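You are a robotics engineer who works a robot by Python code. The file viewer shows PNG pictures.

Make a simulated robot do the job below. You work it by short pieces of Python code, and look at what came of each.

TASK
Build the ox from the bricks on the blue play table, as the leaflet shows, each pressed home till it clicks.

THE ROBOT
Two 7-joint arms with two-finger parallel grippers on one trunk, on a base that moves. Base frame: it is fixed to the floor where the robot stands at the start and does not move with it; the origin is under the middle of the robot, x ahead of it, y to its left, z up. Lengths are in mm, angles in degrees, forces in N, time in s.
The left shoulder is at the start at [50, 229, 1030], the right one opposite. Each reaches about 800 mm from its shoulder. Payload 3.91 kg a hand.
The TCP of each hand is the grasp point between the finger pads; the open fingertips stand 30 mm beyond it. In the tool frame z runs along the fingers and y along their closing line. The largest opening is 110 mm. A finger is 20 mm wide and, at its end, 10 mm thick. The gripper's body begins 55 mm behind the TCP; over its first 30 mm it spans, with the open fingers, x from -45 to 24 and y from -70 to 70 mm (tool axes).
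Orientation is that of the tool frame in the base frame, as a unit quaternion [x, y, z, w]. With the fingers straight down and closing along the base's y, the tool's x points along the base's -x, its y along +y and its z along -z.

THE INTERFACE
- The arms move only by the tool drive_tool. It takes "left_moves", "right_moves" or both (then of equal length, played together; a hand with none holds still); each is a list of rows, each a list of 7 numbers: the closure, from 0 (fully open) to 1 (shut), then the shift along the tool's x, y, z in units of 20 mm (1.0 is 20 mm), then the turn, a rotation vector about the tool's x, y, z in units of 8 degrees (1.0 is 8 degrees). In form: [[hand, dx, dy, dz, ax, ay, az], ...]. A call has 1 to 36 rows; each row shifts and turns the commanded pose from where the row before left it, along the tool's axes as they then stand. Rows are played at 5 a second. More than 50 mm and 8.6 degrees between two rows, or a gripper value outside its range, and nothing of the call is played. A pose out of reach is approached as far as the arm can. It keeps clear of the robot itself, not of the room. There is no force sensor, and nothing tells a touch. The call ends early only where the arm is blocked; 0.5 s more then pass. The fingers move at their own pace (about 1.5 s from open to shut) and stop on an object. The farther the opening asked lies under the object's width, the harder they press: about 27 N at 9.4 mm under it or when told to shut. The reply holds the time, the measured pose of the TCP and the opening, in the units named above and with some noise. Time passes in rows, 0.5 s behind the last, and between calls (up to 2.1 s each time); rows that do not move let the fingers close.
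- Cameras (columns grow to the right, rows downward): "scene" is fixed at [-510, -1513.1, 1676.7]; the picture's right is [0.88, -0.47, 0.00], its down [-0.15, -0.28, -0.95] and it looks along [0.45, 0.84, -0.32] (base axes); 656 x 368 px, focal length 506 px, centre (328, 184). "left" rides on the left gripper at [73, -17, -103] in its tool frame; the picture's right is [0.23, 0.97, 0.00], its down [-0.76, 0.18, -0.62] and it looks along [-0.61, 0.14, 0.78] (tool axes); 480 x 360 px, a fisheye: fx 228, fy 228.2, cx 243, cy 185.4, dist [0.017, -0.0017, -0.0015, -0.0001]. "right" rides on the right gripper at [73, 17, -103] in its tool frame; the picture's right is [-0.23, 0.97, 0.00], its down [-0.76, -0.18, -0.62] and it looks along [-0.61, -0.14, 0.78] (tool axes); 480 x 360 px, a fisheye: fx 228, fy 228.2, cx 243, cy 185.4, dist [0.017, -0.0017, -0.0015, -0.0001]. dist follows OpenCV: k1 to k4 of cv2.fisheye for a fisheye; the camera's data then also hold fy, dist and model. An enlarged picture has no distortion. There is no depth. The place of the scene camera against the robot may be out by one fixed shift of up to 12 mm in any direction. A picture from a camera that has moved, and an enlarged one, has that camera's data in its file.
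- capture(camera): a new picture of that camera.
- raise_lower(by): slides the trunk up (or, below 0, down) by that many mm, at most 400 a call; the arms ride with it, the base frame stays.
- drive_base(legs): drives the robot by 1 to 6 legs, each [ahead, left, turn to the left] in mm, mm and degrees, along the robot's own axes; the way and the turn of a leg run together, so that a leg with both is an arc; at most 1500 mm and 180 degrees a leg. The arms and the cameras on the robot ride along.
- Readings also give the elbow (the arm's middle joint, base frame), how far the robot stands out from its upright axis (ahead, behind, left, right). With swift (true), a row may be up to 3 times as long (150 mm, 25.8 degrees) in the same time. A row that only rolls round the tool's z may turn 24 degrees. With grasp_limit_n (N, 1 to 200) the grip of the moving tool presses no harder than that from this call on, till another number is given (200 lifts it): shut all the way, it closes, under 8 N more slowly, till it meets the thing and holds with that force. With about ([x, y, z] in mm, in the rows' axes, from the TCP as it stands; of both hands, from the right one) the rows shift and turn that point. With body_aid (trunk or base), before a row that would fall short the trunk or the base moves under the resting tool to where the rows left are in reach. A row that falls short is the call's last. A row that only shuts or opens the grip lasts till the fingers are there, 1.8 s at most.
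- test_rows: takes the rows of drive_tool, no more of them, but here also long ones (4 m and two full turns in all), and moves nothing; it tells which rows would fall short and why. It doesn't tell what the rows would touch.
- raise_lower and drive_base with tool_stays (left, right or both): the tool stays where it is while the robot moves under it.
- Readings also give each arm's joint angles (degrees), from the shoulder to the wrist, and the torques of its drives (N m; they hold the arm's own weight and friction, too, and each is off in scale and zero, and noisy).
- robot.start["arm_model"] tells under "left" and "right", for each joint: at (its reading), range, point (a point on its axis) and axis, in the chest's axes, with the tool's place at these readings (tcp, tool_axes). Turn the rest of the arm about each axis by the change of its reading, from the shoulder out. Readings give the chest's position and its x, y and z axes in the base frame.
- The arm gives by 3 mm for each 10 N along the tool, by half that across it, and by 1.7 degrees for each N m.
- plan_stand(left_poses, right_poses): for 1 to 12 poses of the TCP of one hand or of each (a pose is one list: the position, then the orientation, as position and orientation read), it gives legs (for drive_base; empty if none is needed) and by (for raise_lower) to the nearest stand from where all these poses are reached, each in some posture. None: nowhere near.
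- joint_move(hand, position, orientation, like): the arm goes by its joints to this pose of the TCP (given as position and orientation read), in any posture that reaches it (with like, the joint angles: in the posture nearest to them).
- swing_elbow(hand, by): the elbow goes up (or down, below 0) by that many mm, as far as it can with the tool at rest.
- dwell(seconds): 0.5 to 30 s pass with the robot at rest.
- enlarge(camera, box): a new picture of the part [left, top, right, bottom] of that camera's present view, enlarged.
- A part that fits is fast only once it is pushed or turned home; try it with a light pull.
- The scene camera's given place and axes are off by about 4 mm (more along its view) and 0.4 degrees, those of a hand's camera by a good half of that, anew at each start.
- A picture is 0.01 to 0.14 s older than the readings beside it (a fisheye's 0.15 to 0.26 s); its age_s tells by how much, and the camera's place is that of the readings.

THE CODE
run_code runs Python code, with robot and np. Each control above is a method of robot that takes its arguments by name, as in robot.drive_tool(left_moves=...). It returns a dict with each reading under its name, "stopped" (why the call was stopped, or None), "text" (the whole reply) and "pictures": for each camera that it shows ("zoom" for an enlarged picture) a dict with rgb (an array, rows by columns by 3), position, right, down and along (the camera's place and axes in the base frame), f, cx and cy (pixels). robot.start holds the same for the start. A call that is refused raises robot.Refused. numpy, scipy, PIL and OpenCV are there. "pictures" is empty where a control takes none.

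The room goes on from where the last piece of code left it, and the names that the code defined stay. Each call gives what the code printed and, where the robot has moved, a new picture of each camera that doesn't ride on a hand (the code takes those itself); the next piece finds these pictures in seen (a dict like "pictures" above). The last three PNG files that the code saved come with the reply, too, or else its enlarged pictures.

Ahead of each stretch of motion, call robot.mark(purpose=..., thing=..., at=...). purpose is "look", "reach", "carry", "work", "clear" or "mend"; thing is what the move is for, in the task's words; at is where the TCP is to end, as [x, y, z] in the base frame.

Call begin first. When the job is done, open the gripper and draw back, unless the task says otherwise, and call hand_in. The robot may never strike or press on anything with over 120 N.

Request:
begin()

```text
The code runs in /workdir/runs/start0.
time: 0.0
left_position: [498.2, 215.2, 973.3]
left_orientation: [0.0, 1.0, 0.0, -0.001]
left_finger_gap: 110.0
left_joint angles: [89.5, 38.4, -64.5, 87.7, 88.5, -115.2, 48.9]
left_joint torques: [9.25, 0.12, 5.94, -0.08, 0.09, -0.06, 0.0]
left_elbow: [305.3, 405.2, 1037.6]
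right_position: [392.0, -140.0, 963.9]
right_orientation: [0.0, 1.0, 0.002, 0.0]
right_finger_gap: 109.9
right_joint angles: [87.4, 36.9, -62.9, 112.1, -81.9, 114.2, -103.6]
right_joint torques: [14.48, 0.22, 8.54, -0.09, 0.02, 0.13, 0.02]
right_elbow: [311.6, -400.5, 1026.6]
trunk travel left (down, up): [-250.0, 253.0]
robot x, y, heading: [2.5, 1.9, 0.1]
stands out: [546.0, 295.0, 480.0, 470.0]
chest position: [-0.3, 0.2, 1031.1]
chest axes: [[1.0, 0.0, 0.0], [0.0, 1.0, 0.0], [0.0, 0.0, 1.0]]
at 0 s; pictures: scene
```

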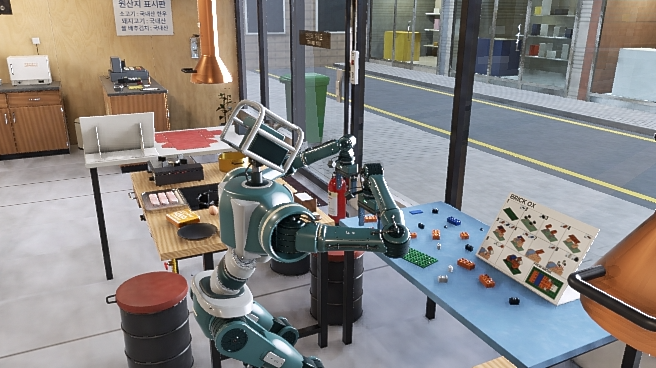

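```python
from PIL import Image
import json
def save(p,name,s=1):
    im=Image.fromarray(p['rgb'] if isinstance(p,dict) else p)
    if s!=1: im=im.resize((int(im.width*s),int(im.height*s)),Image.LANCZOS)
    im.save(name)
r=robot.enlarge(camera='scene',box=[470,185,610,310])
p=r['pictures']['zoom'];print({k:(v if k!='rgb' else v.shape) for k,v in p.items()})
save(p,'a.png')
r=robot.enlarge(camera='scene',box=[350,190,540,320]);save(r['pictures']['zoom'],'b.png')
r=robot.capture(camera='right');save(r['pictures']['right'],'c.png',2)
print(r['text'])
print(robot.start.keys())
print(robot.start['arm_model'])
```

```text
{'position': array([ -510. , -1513.1,  1676.7]), 'right': array([ 0.883 , -0.4694,  0.    ]), 'down': array([-0.149 , -0.2802, -0.9483]), 'along': array([ 0.4451,  0.8373, -0.3173]), 'f': 1488.3, 'cx': -296.1, 'cy': -2.9, 'age_s': 0.041, 'rgb': (368, 656, 3)}
taken
dict_keys(['stopped', 'text', 'time', 'left_position', 'left_orientation', 'left_finger_gap', 'left_joint angles', 'left_joint torques', 'left_elbow', 'right_position', 'right_orientation', 'right_finger_gap', 'right_joint angles', 'right_joint torques', 'right_elbow', 'trunk travel left (down, up)', 'robot x, y, heading', 'stands out', 'chest position', 'chest axes', 'pictures', 'arm_model'])
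{'left': {'at': [89.54, 38.42, -64.51, 87.73, 88.53, -115.17, 48.91], 'range': [[-66.0, 170.0], [-23.0, 147.0], [-147.0, 147.0], [2.0, 144.0], [-164.0, 164.0], [-115.0, 115.0], [-172.0, 172.0]], 'point': [[50.0, 164.6, 0.0], [50.0, 229.0, 0.0], [122.9, 286.8, -0.6], [304.2, 407.5, 6.6], [376.5, 355.0, 46.9], [497.8, 215.8, 133.7], [497.8, 215.8, 78.7]], 'axis': [[0.0, -1.0, 0.0], [0.0081, 0.0, 1.0], [-0.7835, -0.6214, 0.0063], [0.2601, -0.3372, -0.9048], [-0.5949, 0.6821, -0.4252], [-0.7537, -0.6573, 0.0], [0.0, -0.0001, 1.0]], 'slides': [False, False, False, False, False, False, False], 'tcp': [497.8, 215.8, -56.3], 'tool_axes': [[-1.0, -0.0001, 0.0], [-0.0001, 1.0, 0.0001], [0.0, 0.0001, -1.0]]}, 'right': {'at': [87.37, 36.93, -62.91, 112.08, -81.88, 114.23, -103.61], 'range': [[-66.0, 170.0], [-23.0, 147.0], [-147.0, 147.0], [2.0, 144.0], [-164.0, 164.0], [-115.0, 115.0], [-172.0, 172.0]], 'point': [[50.0, -164.6, 0.0], [50.0, -229.0, 0.0], [124.3, -284.9, -3.4], [308.7, -401.0, -2.8], [348.2, -321.8, 39.4], [391.9, -141.2, 123.6], [391.9, -141.0, 68.6]], 'axis': [[0.0, -1.0, 0.0], [-0.0459, 0.0, -0.9989], [0.7986, -0.6008, -0.0367], [-0.2325, -0.3641, 0.9019], [0.2143, 0.8853, 0.4127], [-0.972, 0.2349, 0.0009], [-0.0002, 0.0026, -1.0]], 'slides': [False, False, False, False, False, False, False], 'tcp': [391.9, -140.7, -66.4], 'tool_axes': [[-1.0, -0.0005, 0.0002], [-0.0005, 1.0, 0.0026], [-0.0002, 0.0026, -1.0]]}}
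at 0 s; pictures: a.png, b.png, c.png
```

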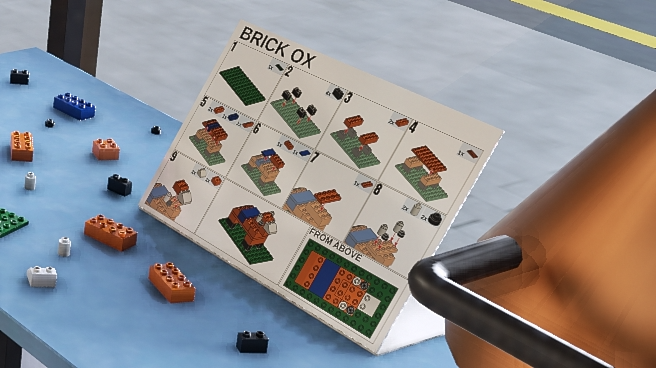

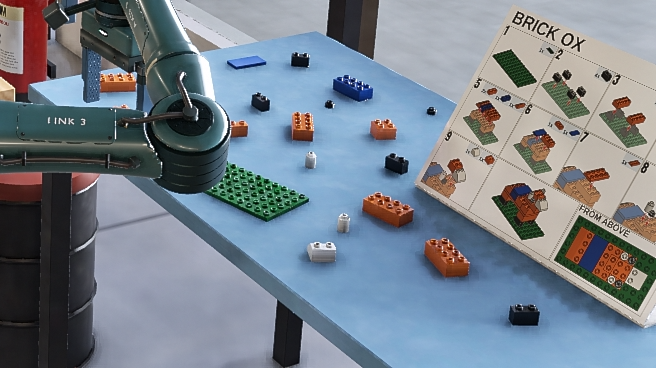

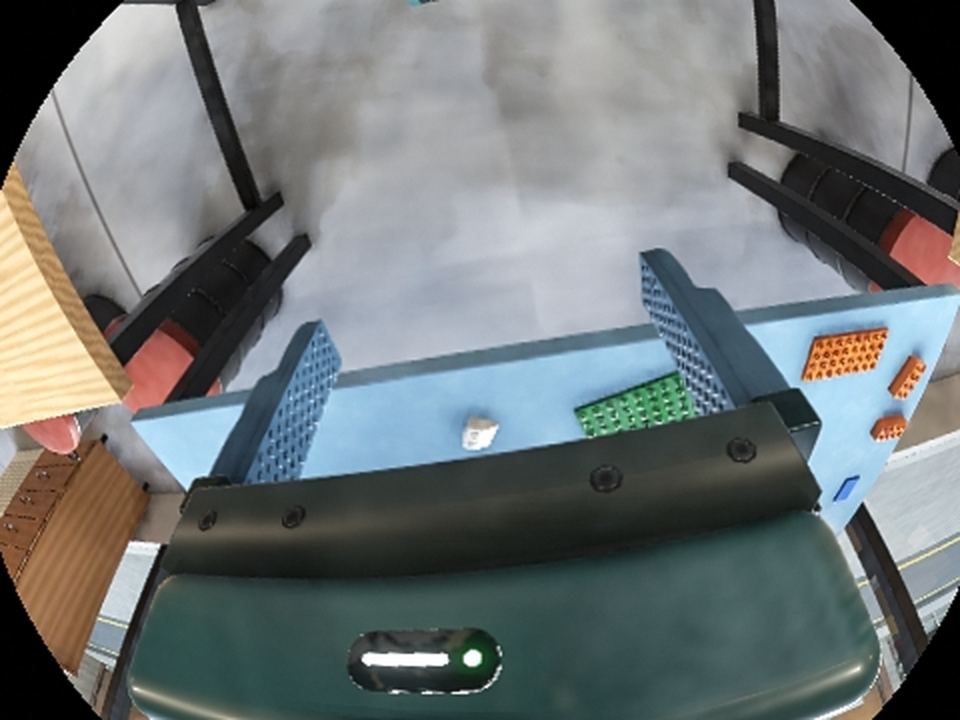

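```python
def zoom(cam,box,name=None,s=1):
    r=robot.enlarge(camera=cam,box=box);p=r['pictures']['zoom']
    if name: save(p,name,s)
    return p
zoom('scene',[490,190,580,241],'a.png',2)
zoom('scene',[525,205,615,256],'b.png',2)
zoom('scene',[475,218,565,269],'c.png',2)
```

```text
at 0 s; pictures: a.png, b.png, c.png
```

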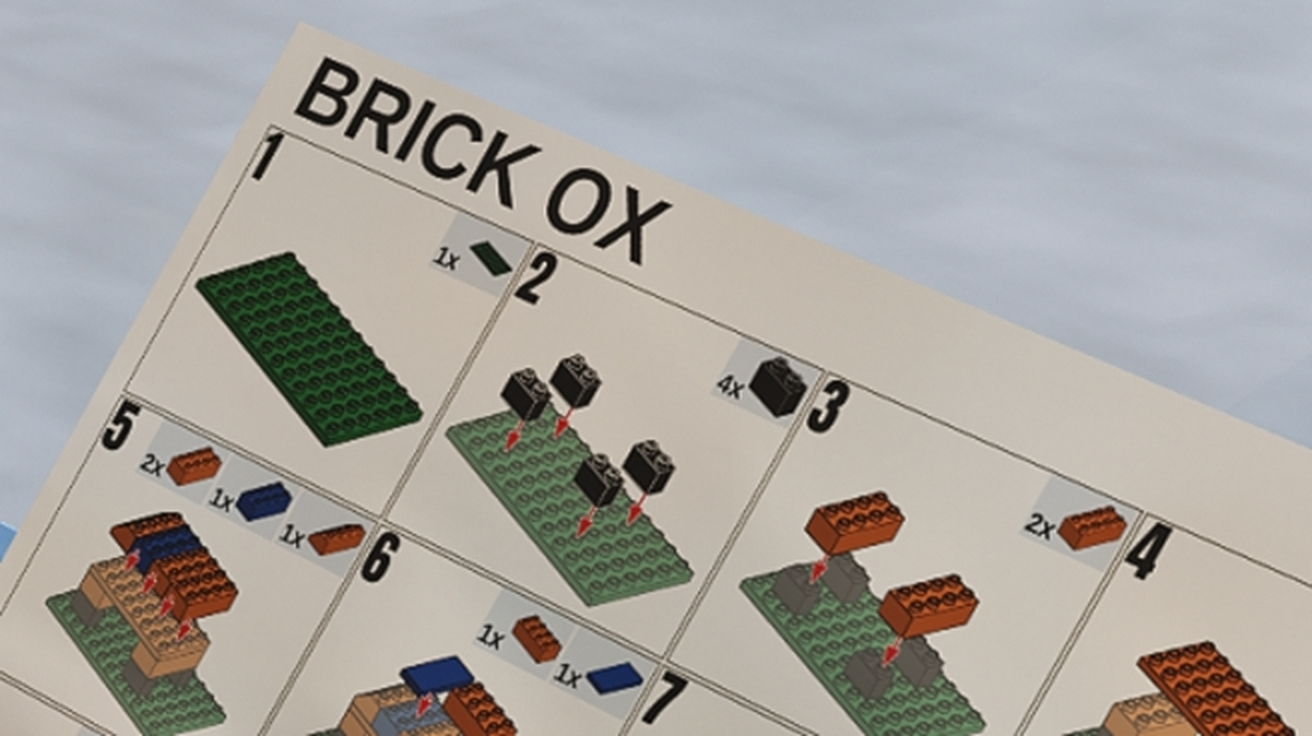

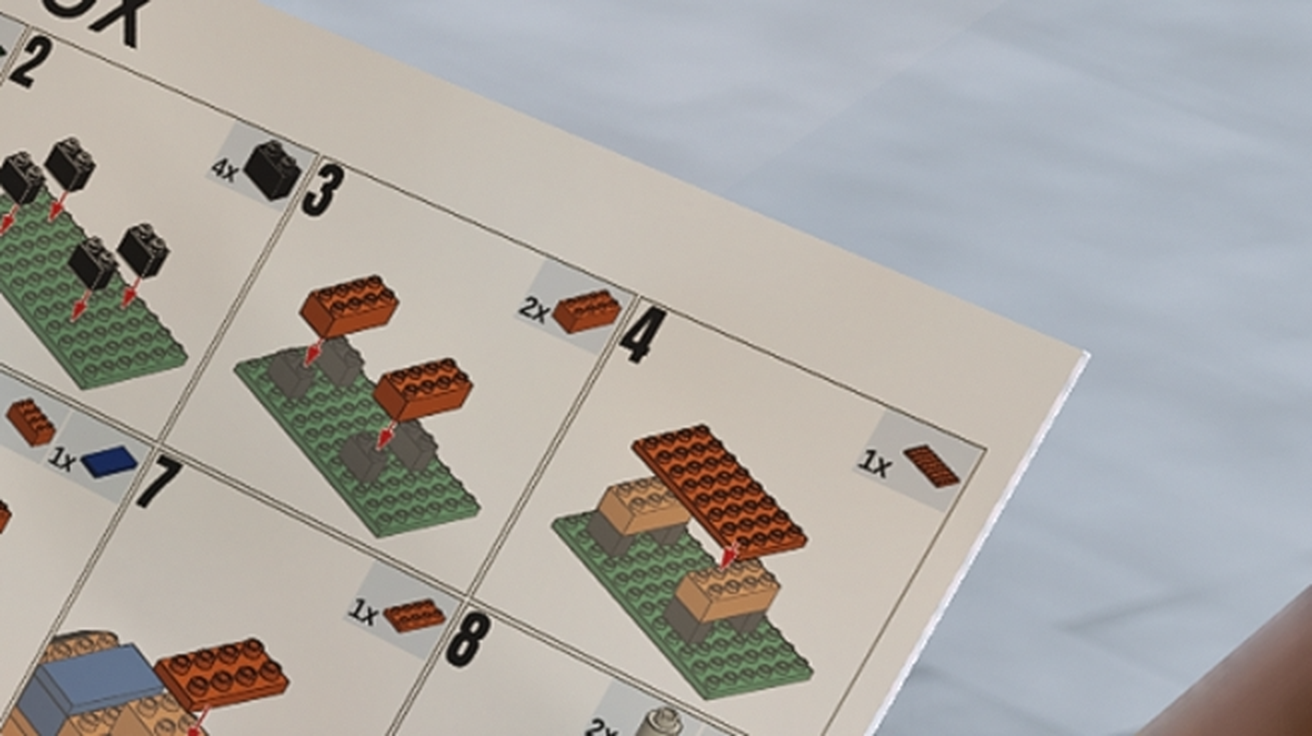

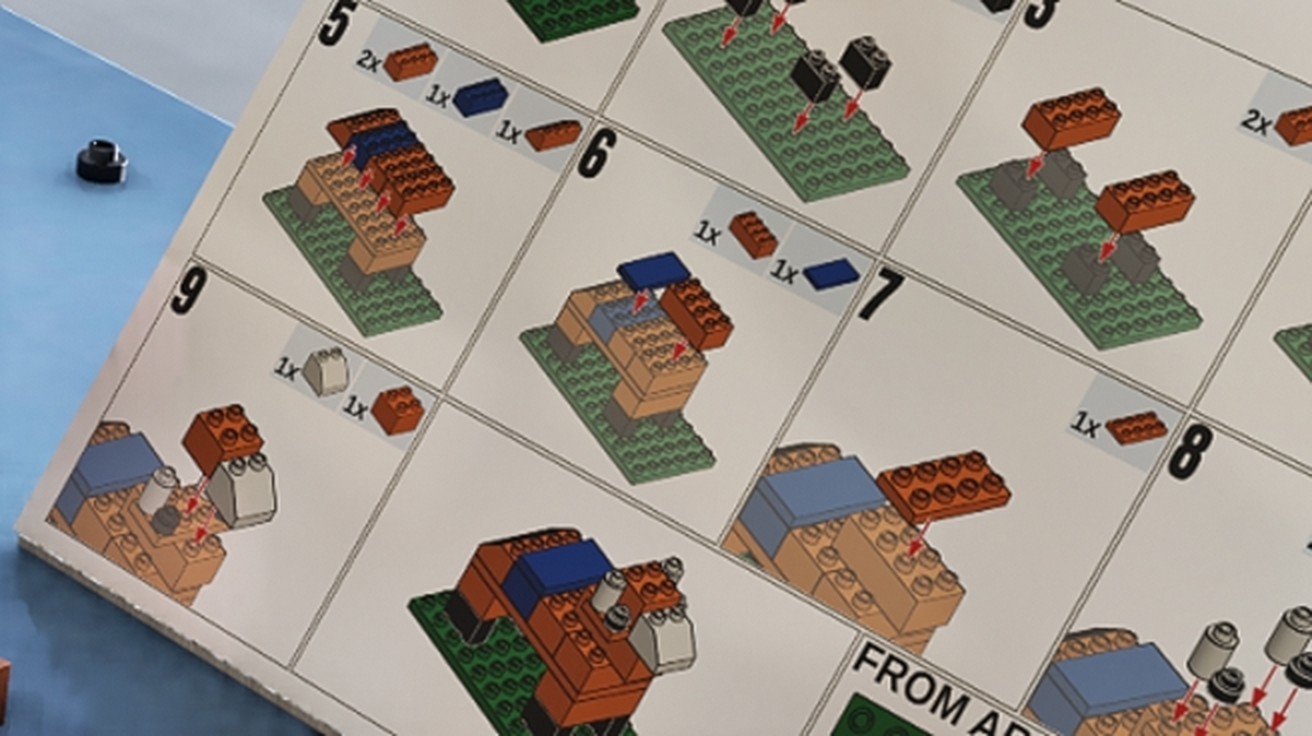

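```python
import cv2
def mosaic(cam,box,S=6,n=1):
    l,t,r_,b=box
    W=int((r_-l)*S);H=int((b-t)*S)
    acc=np.zeros((H,W,3));wt=np.zeros((H,W))
    bw,bh=100,56
    xs=np.arange(l-2,r_,bw-6);ys=np.arange(t-2,b,bh-6)
    for x in xs:
        for y in ys:
          for k in range(n):
            x0=min(max(x,0),656-bw);y0=min(max(y,0),368-bh)
            p=zoom(cam,[int(x0),int(y0),int(x0+bw),int(y0+bh)])
            s=p['f']/506
            # zoom px = (orig-328)*s+cx  (continuous coordinates)
            # mosaic px = (orig-l)*S
            a=S/s
            M=np.array([[a,0,(328-l)*S-a*p['cx']+0.5*a-0.5],[0,a,(184-t)*S-a*p['cy']+0.5*a-0.5]])
            im=cv2.warpAffine(p['rgb'].astype(np.float32),M,(W,H),flags=cv2.INTER_CUBIC)
            m=np.zeros(p['rgb'].shape[:2],np.float32);m[3:-3,3:-3]=1
            m=cv2.warpAffine(m,M,(W,H))
            acc+=im*m[...,None];wt+=m
    return np.clip(acc/np.maximum(wt,1e-6)[...,None],0,255).astype(np.uint8)
LM=mosaic('scene',[470,185,610,310],S=10,n=2)
save(LM,'a.png')
print(LM.shape)
```

```text
(1250, 1400, 3)
at 0 s; pictures: a.png
```

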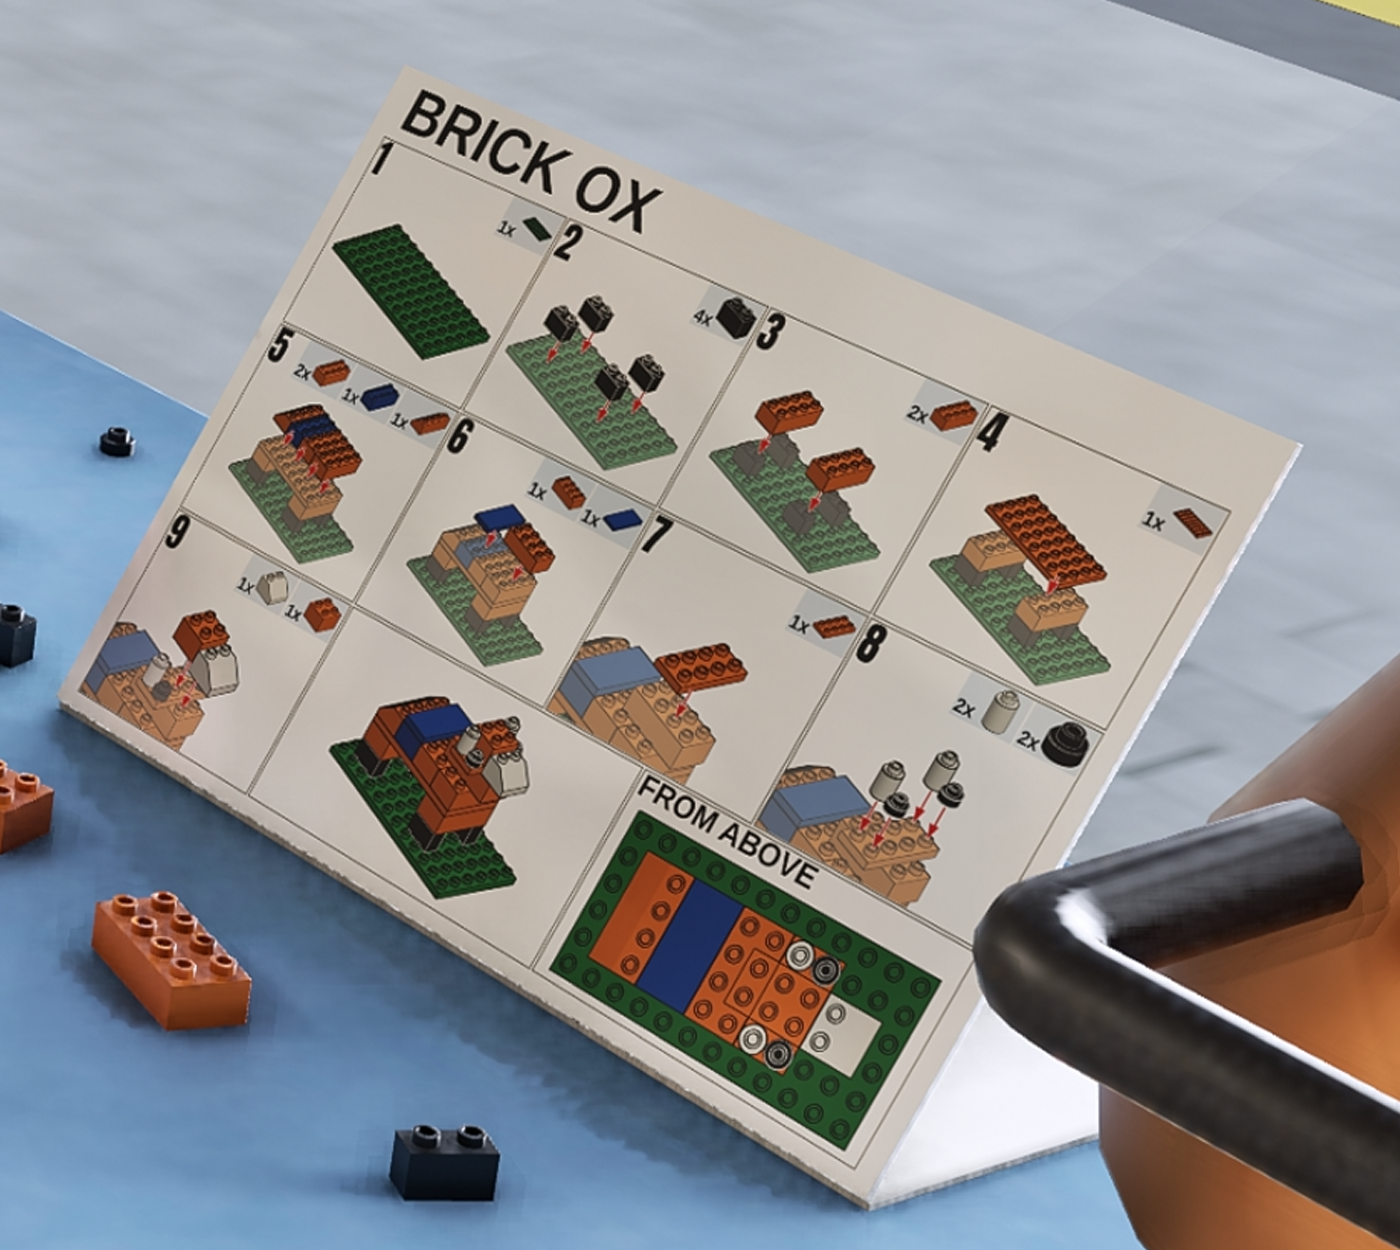

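```python
src=np.float32([[405,66],[1299,443],[866,1203],[58,699]])
dst=np.float32([[0,0],[2970,0],[2970,2100],[0,2100]])
Hh=cv2.getPerspectiveTransform(src,dst)
LR=cv2.warpPerspective(LM,Hh,(2970,2100),flags=cv2.INTER_CUBIC)
save(LR[150:850,0:1500],'a.png');save(LR[150:850,1470:],'b.png');save(LR[800:1500,:1500],'c.png')
```

```text
at 0 s; pictures: a.png, b.png, c.png
```

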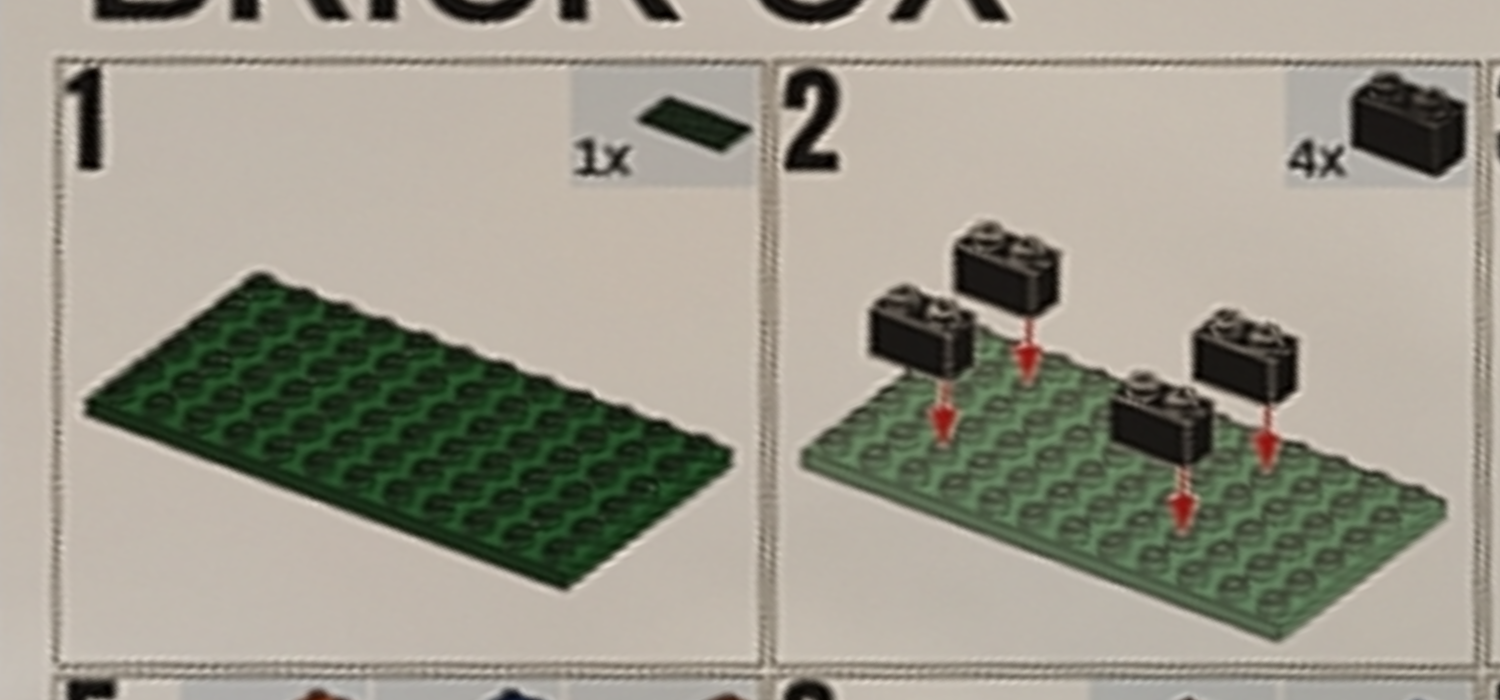

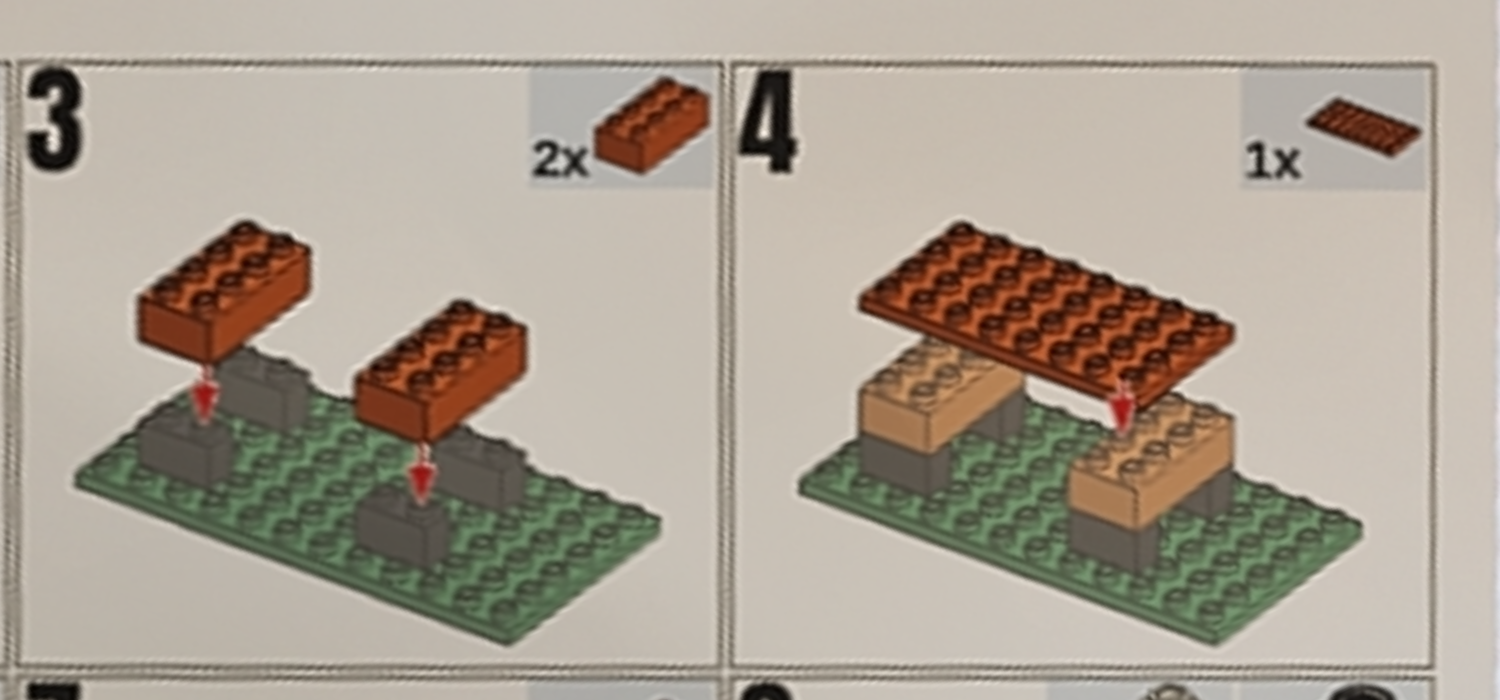

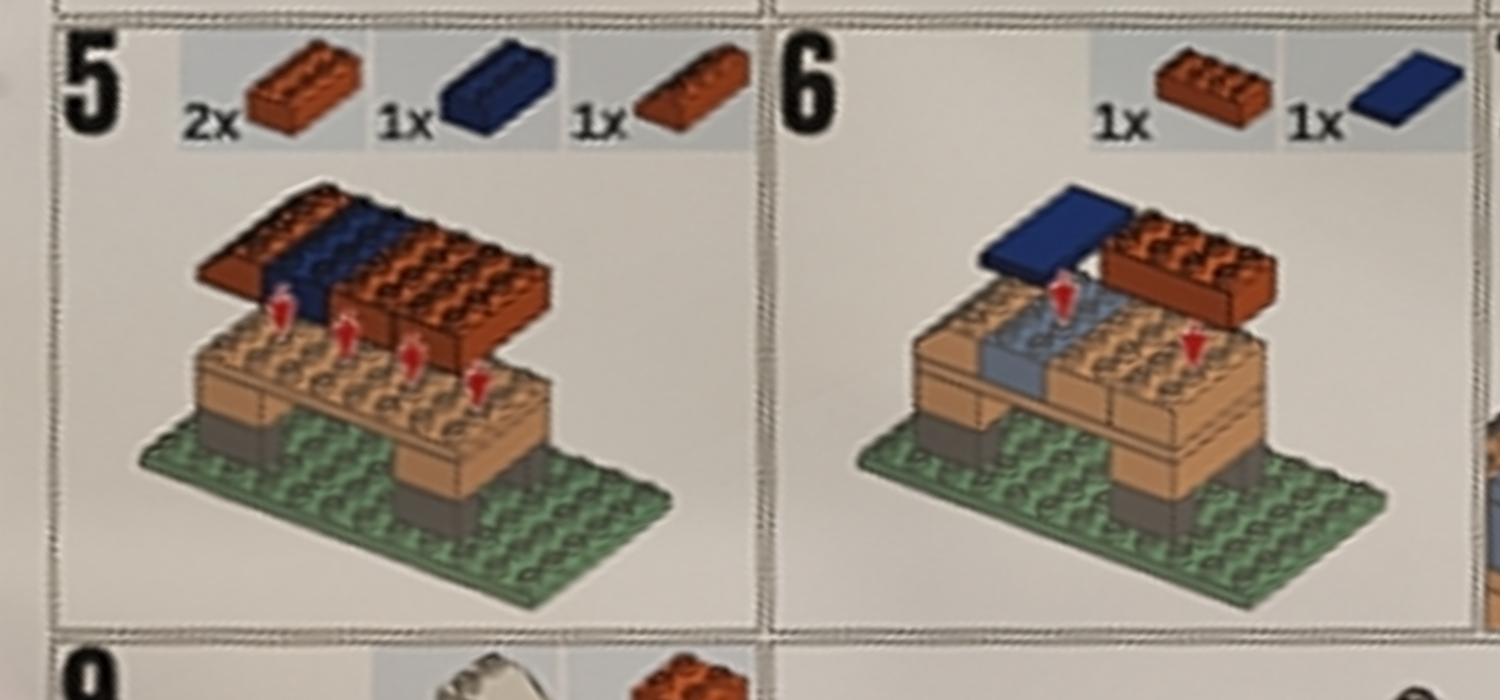

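```python
save(LR[800:1500,1470:],'a.png');save(LR[1400:2100,:1500],'b.png');save(LR[1400:2100,1470:],'c.png')
```

```text
at 0 s; pictures: a.png, b.png, c.png
```

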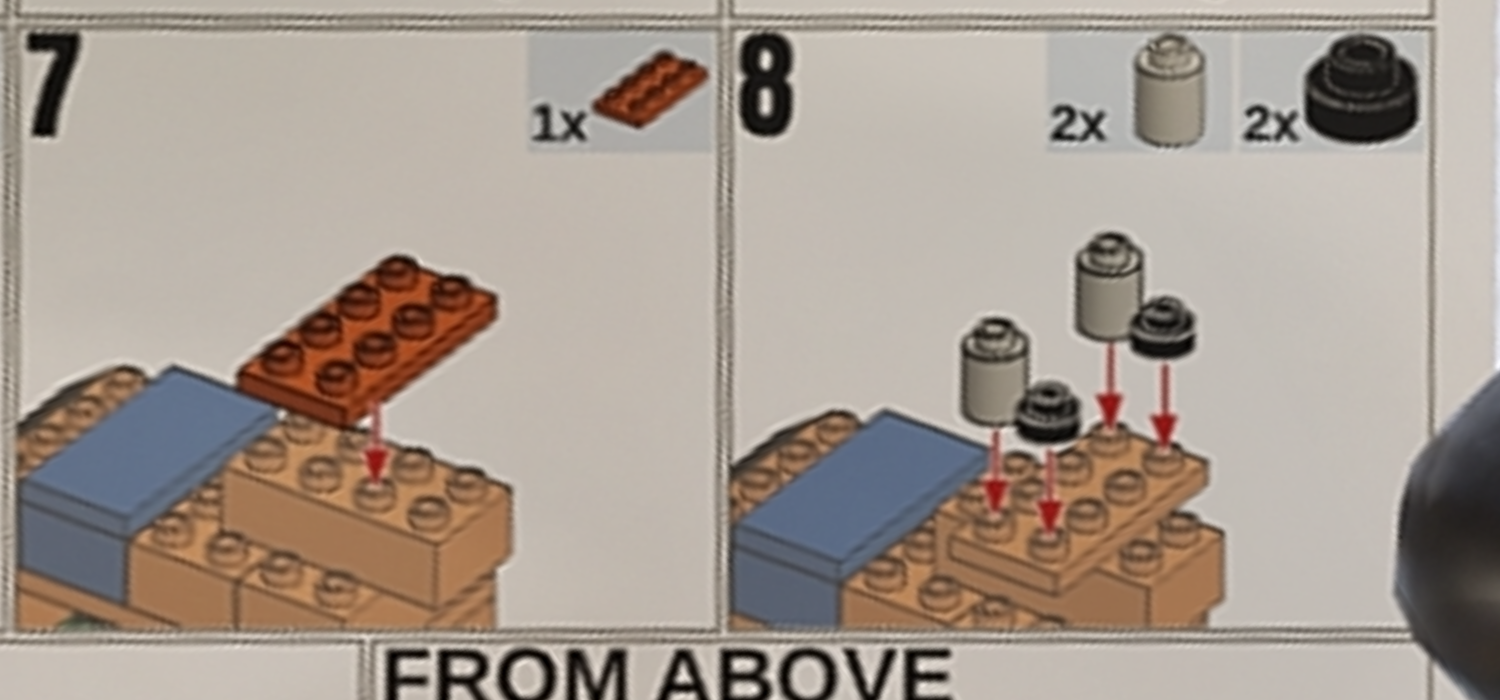

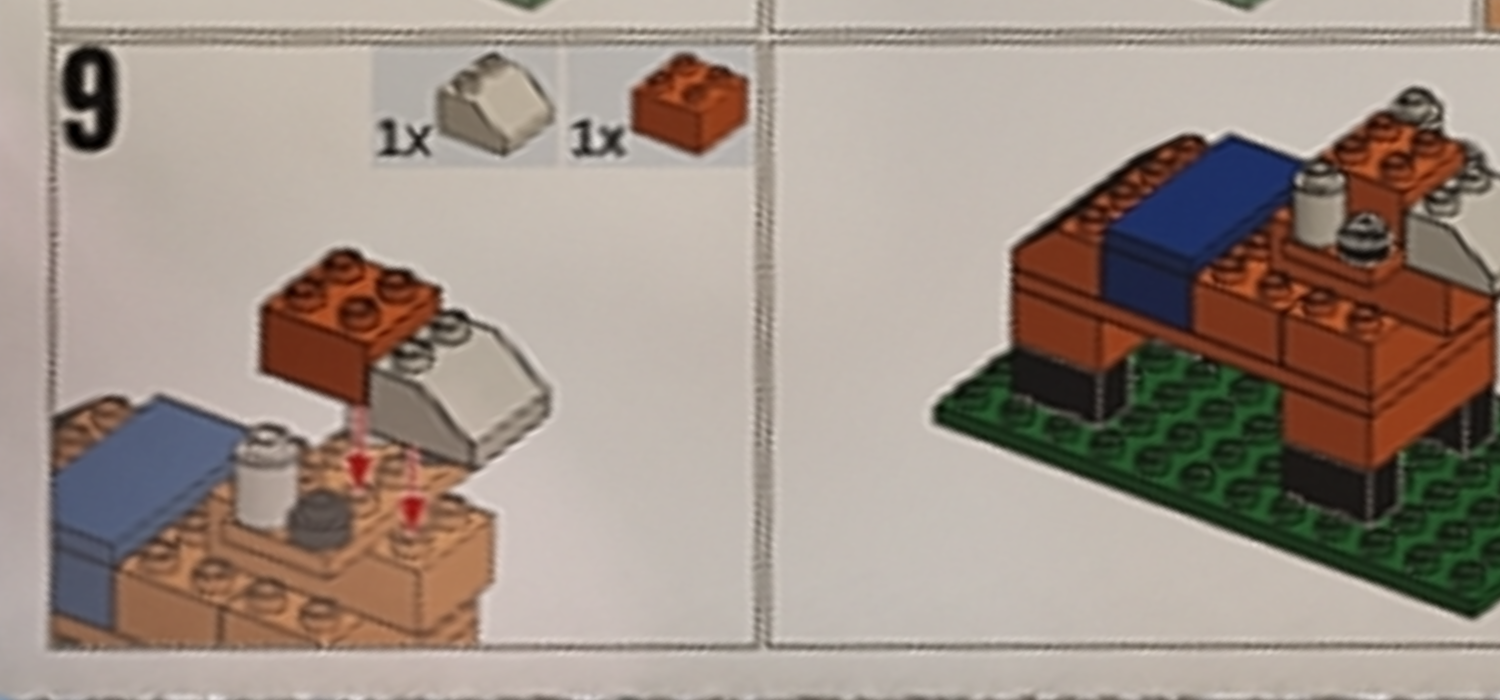

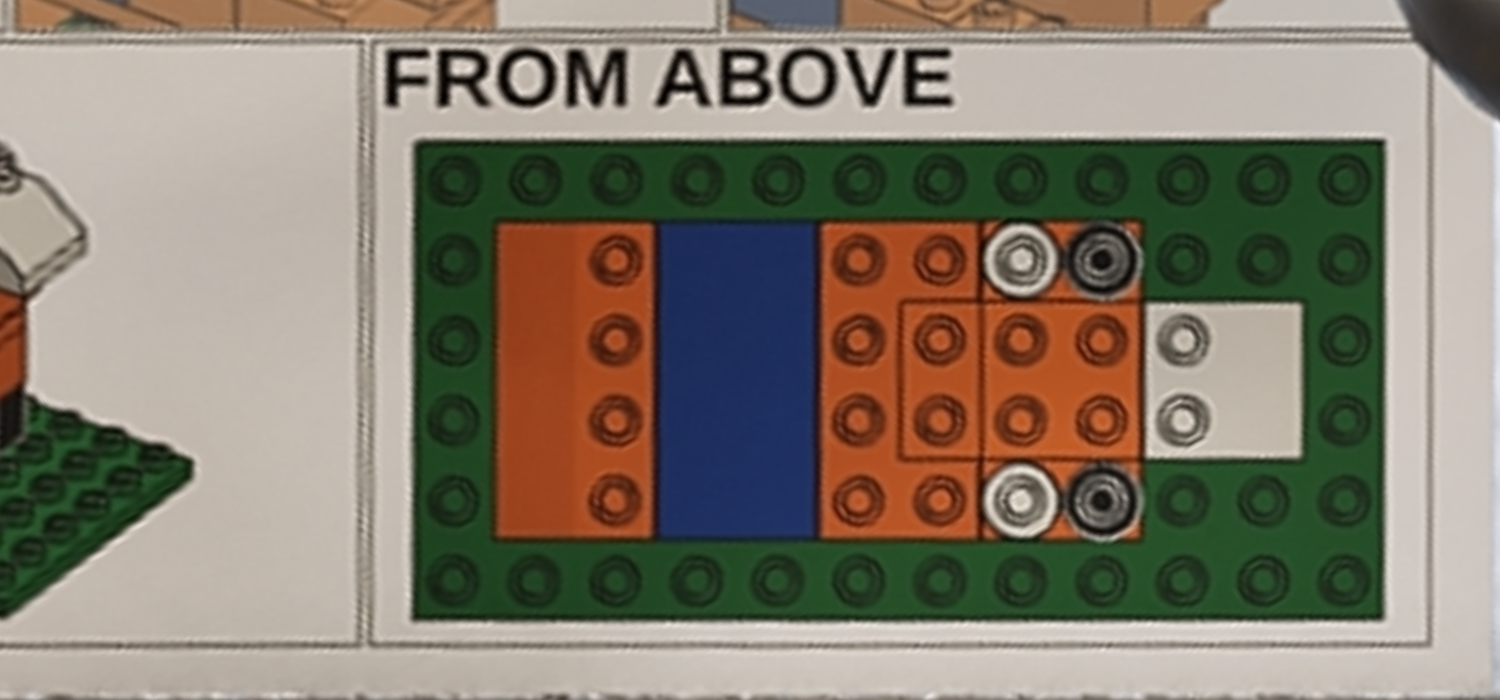

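```python
TM=mosaic('scene',[350,195,530,315],S=8,n=1)
save(TM,'a.png')
r=robot.capture(camera='left');save(r['pictures']['left'],'b.png',2)
print({k:(v if k!='rgb' else v.shape) for k,v in r['pictures']['left'].items()})
zoom('scene',[330,180,656,368],'c.png',2)
```

```text
{'position': array([ 425.1,  200. , 1077.7]), 'right': array([-2.279e-01,  9.737e-01, -3.000e-04]), 'down': array([0.761 , 0.1783, 0.6237]), 'along': array([ 0.6074,  0.1419, -0.7817]), 'f': 228.0, 'cx': 243.0, 'cy': 185.4, 'fy': 228.2, 'dist': array([ 0.017 , -0.0017, -0.0015, -0.0001]), 'model': 'fisheye', 'age_s': 0.179, 'rgb': (360, 480, 3)}
at 0 s; pictures: a.png, b.png, c.png
```

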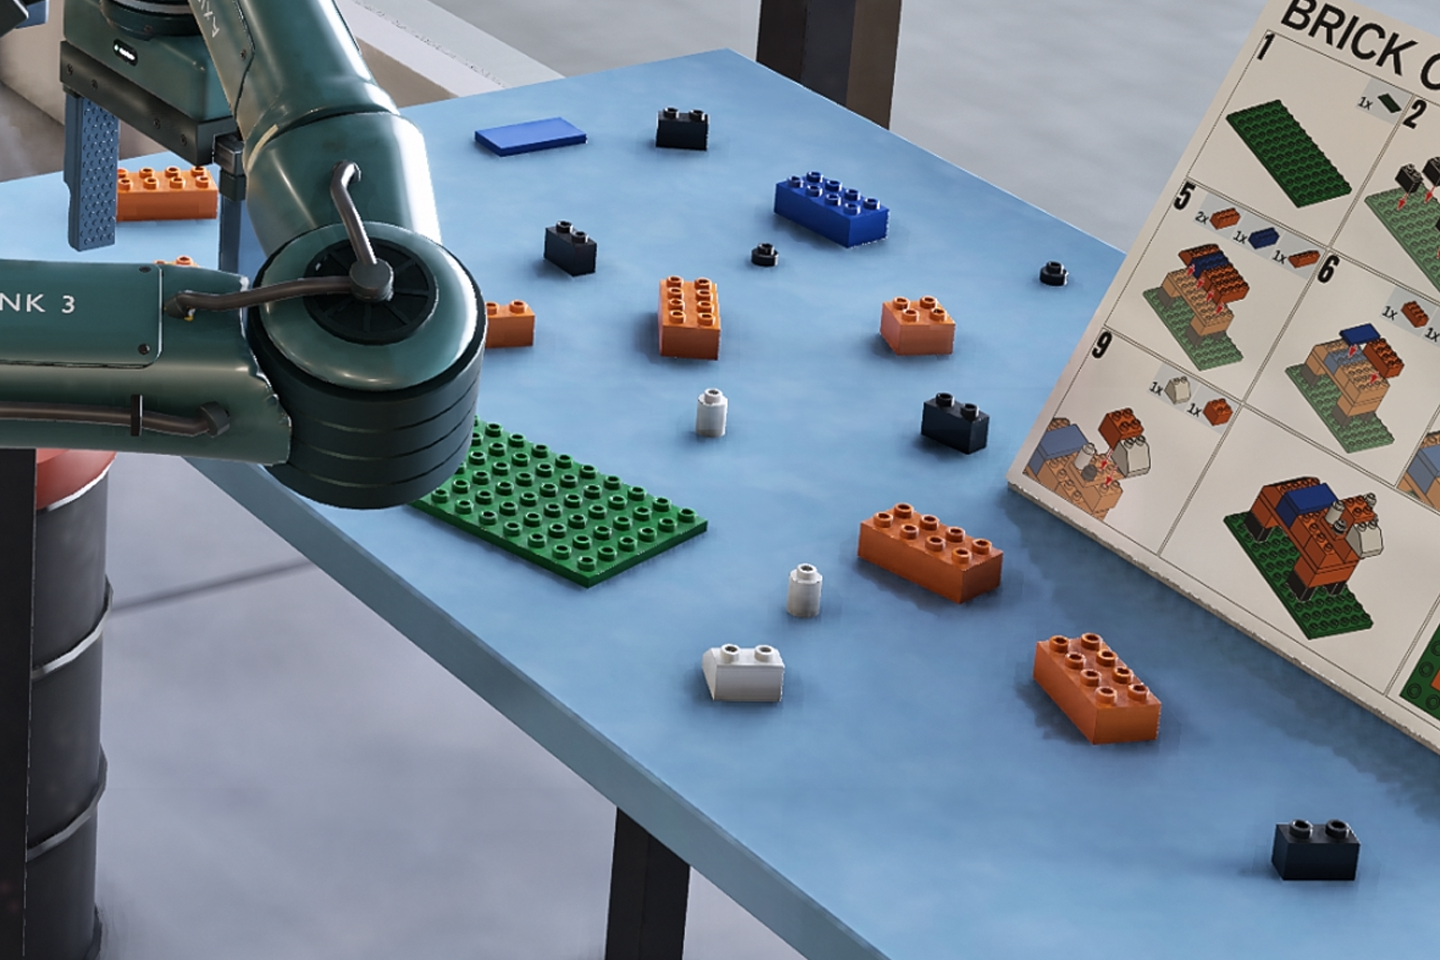

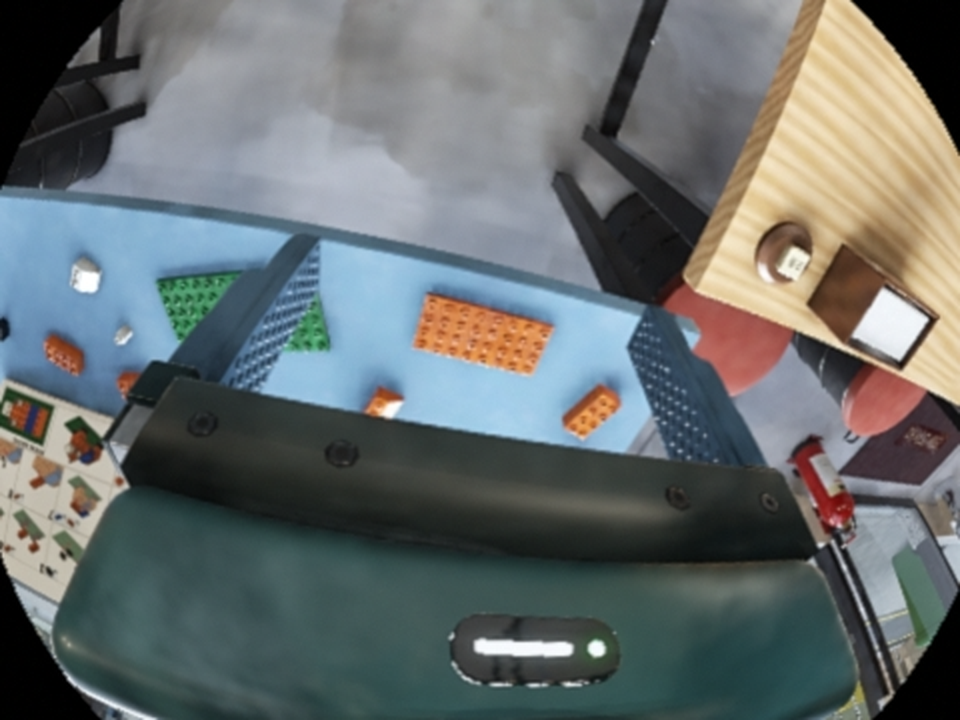

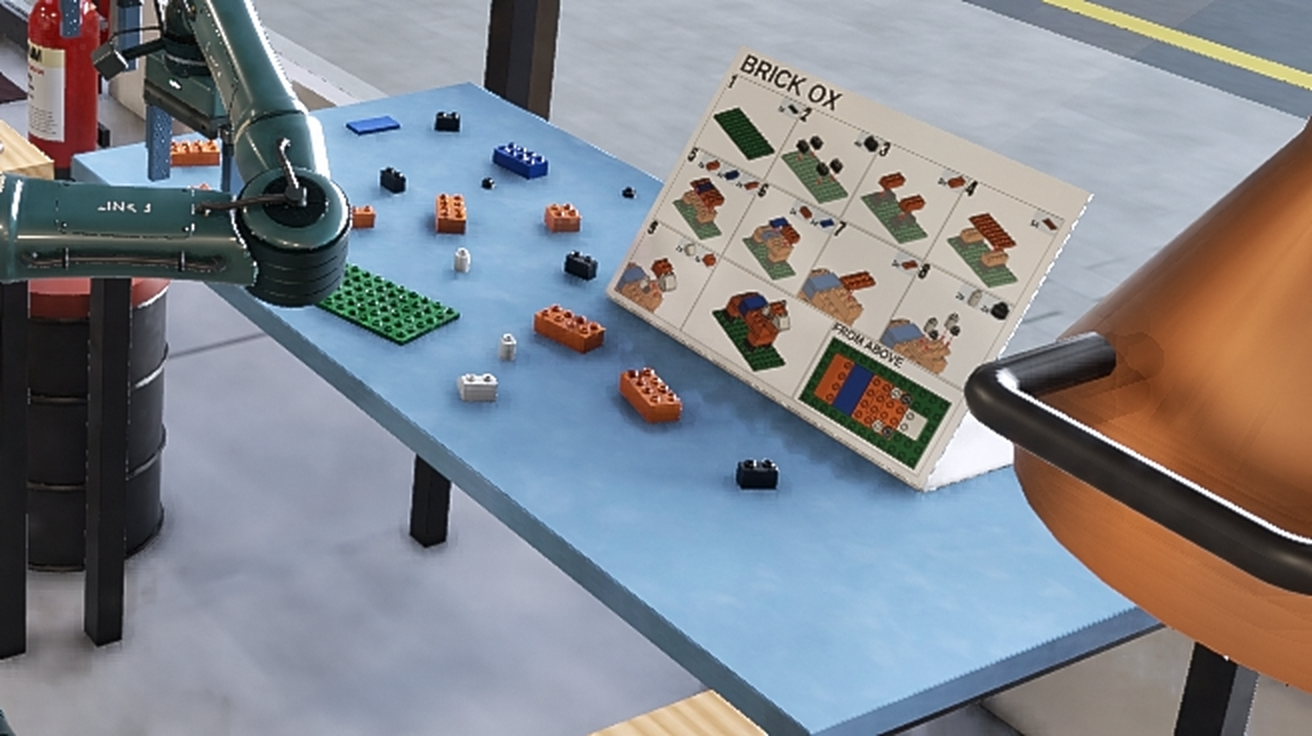

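```python
from scipy.spatial.transform import Rotation as Rot
from scipy.optimize import least_squares
np.set_printoptions(precision=2,suppress=True,linewidth=160)
def info(p): return {k:(v if k!='rgb' else v.shape) for k,v in p.items()}
def ray(p,u,v):
    x=(u-p['cx'])/p['f'];y=(v-p['cy'])/p.get('fy',p['f'])
    if p.get('model')=='fisheye':
        rd=np.hypot(x,y);th=rd;k=p['dist']
        for _ in range(10):
            th=th-(th*(1+k[0]*th**2+k[1]*th**4+k[2]*th**6+k[3]*th**8)-rd)/(1+3*k[0]*th**2+5*k[1]*th**4+7*k[2]*th**6+9*k[3]*th**8)
        d=np.array([np.sin(th)*x/rd,np.sin(th)*y/rd,np.cos(th)])
    else: d=np.array([x,y,1.])
    d=d[0]*p['right']+d[1]*p['down']+d[2]*p['along']
    return d/np.linalg.norm(d)
def proj(p,X):
    X=np.atleast_2d(np.array(X,float))-p['position']
    x=X@p['right'];y=X@p['down'];z=X@p['along']
    if p.get('model')=='fisheye':
        r=np.hypot(x,y);th=np.arctan2(r,z);k=p['dist']
        rd=th*(1+k[0]*th**2+k[1]*th**4+k[2]*th**6+k[3]*th**8)
        return np.c_[p['cx']+p['f']*rd*x/r,p['cy']+p['fy']*rd*y/r]
    return np.c_[p['cx']+p['f']*x/z,p['cy']+p.get('fy',p['f'])*y/z]
def onz(p,u,v,z):
    d=ray(p,u,v);return p['position']+d*(z-p['position'][2])/d[2]
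def tri(obs):
    A=np.zeros((3,3));b=np.zeros(3)
    for p,u,v in obs:
        d=ray(p,u,v);M=np.eye(3)-np.outer(d,d);A+=M;b+=M@p['position']
    X=np.linalg.solve(A,b)
    return X,[float(np.linalg.norm(np.cross(X-p['position'],ray(p,u,v)))) for p,u,v in obs]
zl1=zoom('left',[70,120,180,200],'a.png',2);print(info(zl1))
zl2=zoom('left',[190,125,320,225],'b.png',2);print(info(zl2))
zr1=zoom('right',[270,160,370,235],'c.png',2);print(info(zr1))
```

```text
{'position': array([ 425.1,  200. , 1077.7]), 'right': array([-0.23,  0.97, -0.  ]), 'down': array([0.76, 0.18, 0.62]), 'along': array([ 0.61,  0.14, -0.78]), 'f': 699.5, 'cx': 678.0, 'cy': 340.3, 'age_s': 0.179, 'rgb': (480, 480, 3)}
{'position': array([ 425.1,  200. , 1077.7]), 'right': array([-0.23,  0.97, -0.  ]), 'down': array([0.76, 0.18, 0.62]), 'along': array([ 0.61,  0.14, -0.78]), 'f': 798.6, 'cx': 193.1, 'cy': 279.5, 'age_s': 0.179, 'rgb': (480, 480, 3)}
{'position': array([ 317.7, -123.6, 1065.4]), 'right': array([0.23, 0.97, 0.  ]), 'down': array([ 0.76, -0.18,  0.62]), 'along': array([ 0.61, -0.14, -0.78]), 'f': 939.9, 'cx': -112.1, 'cy': 182.5, 'age_s': 0.166, 'rgb': (480, 480, 3)}
at 0 s; pictures: a.png, b.png, c.png
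```

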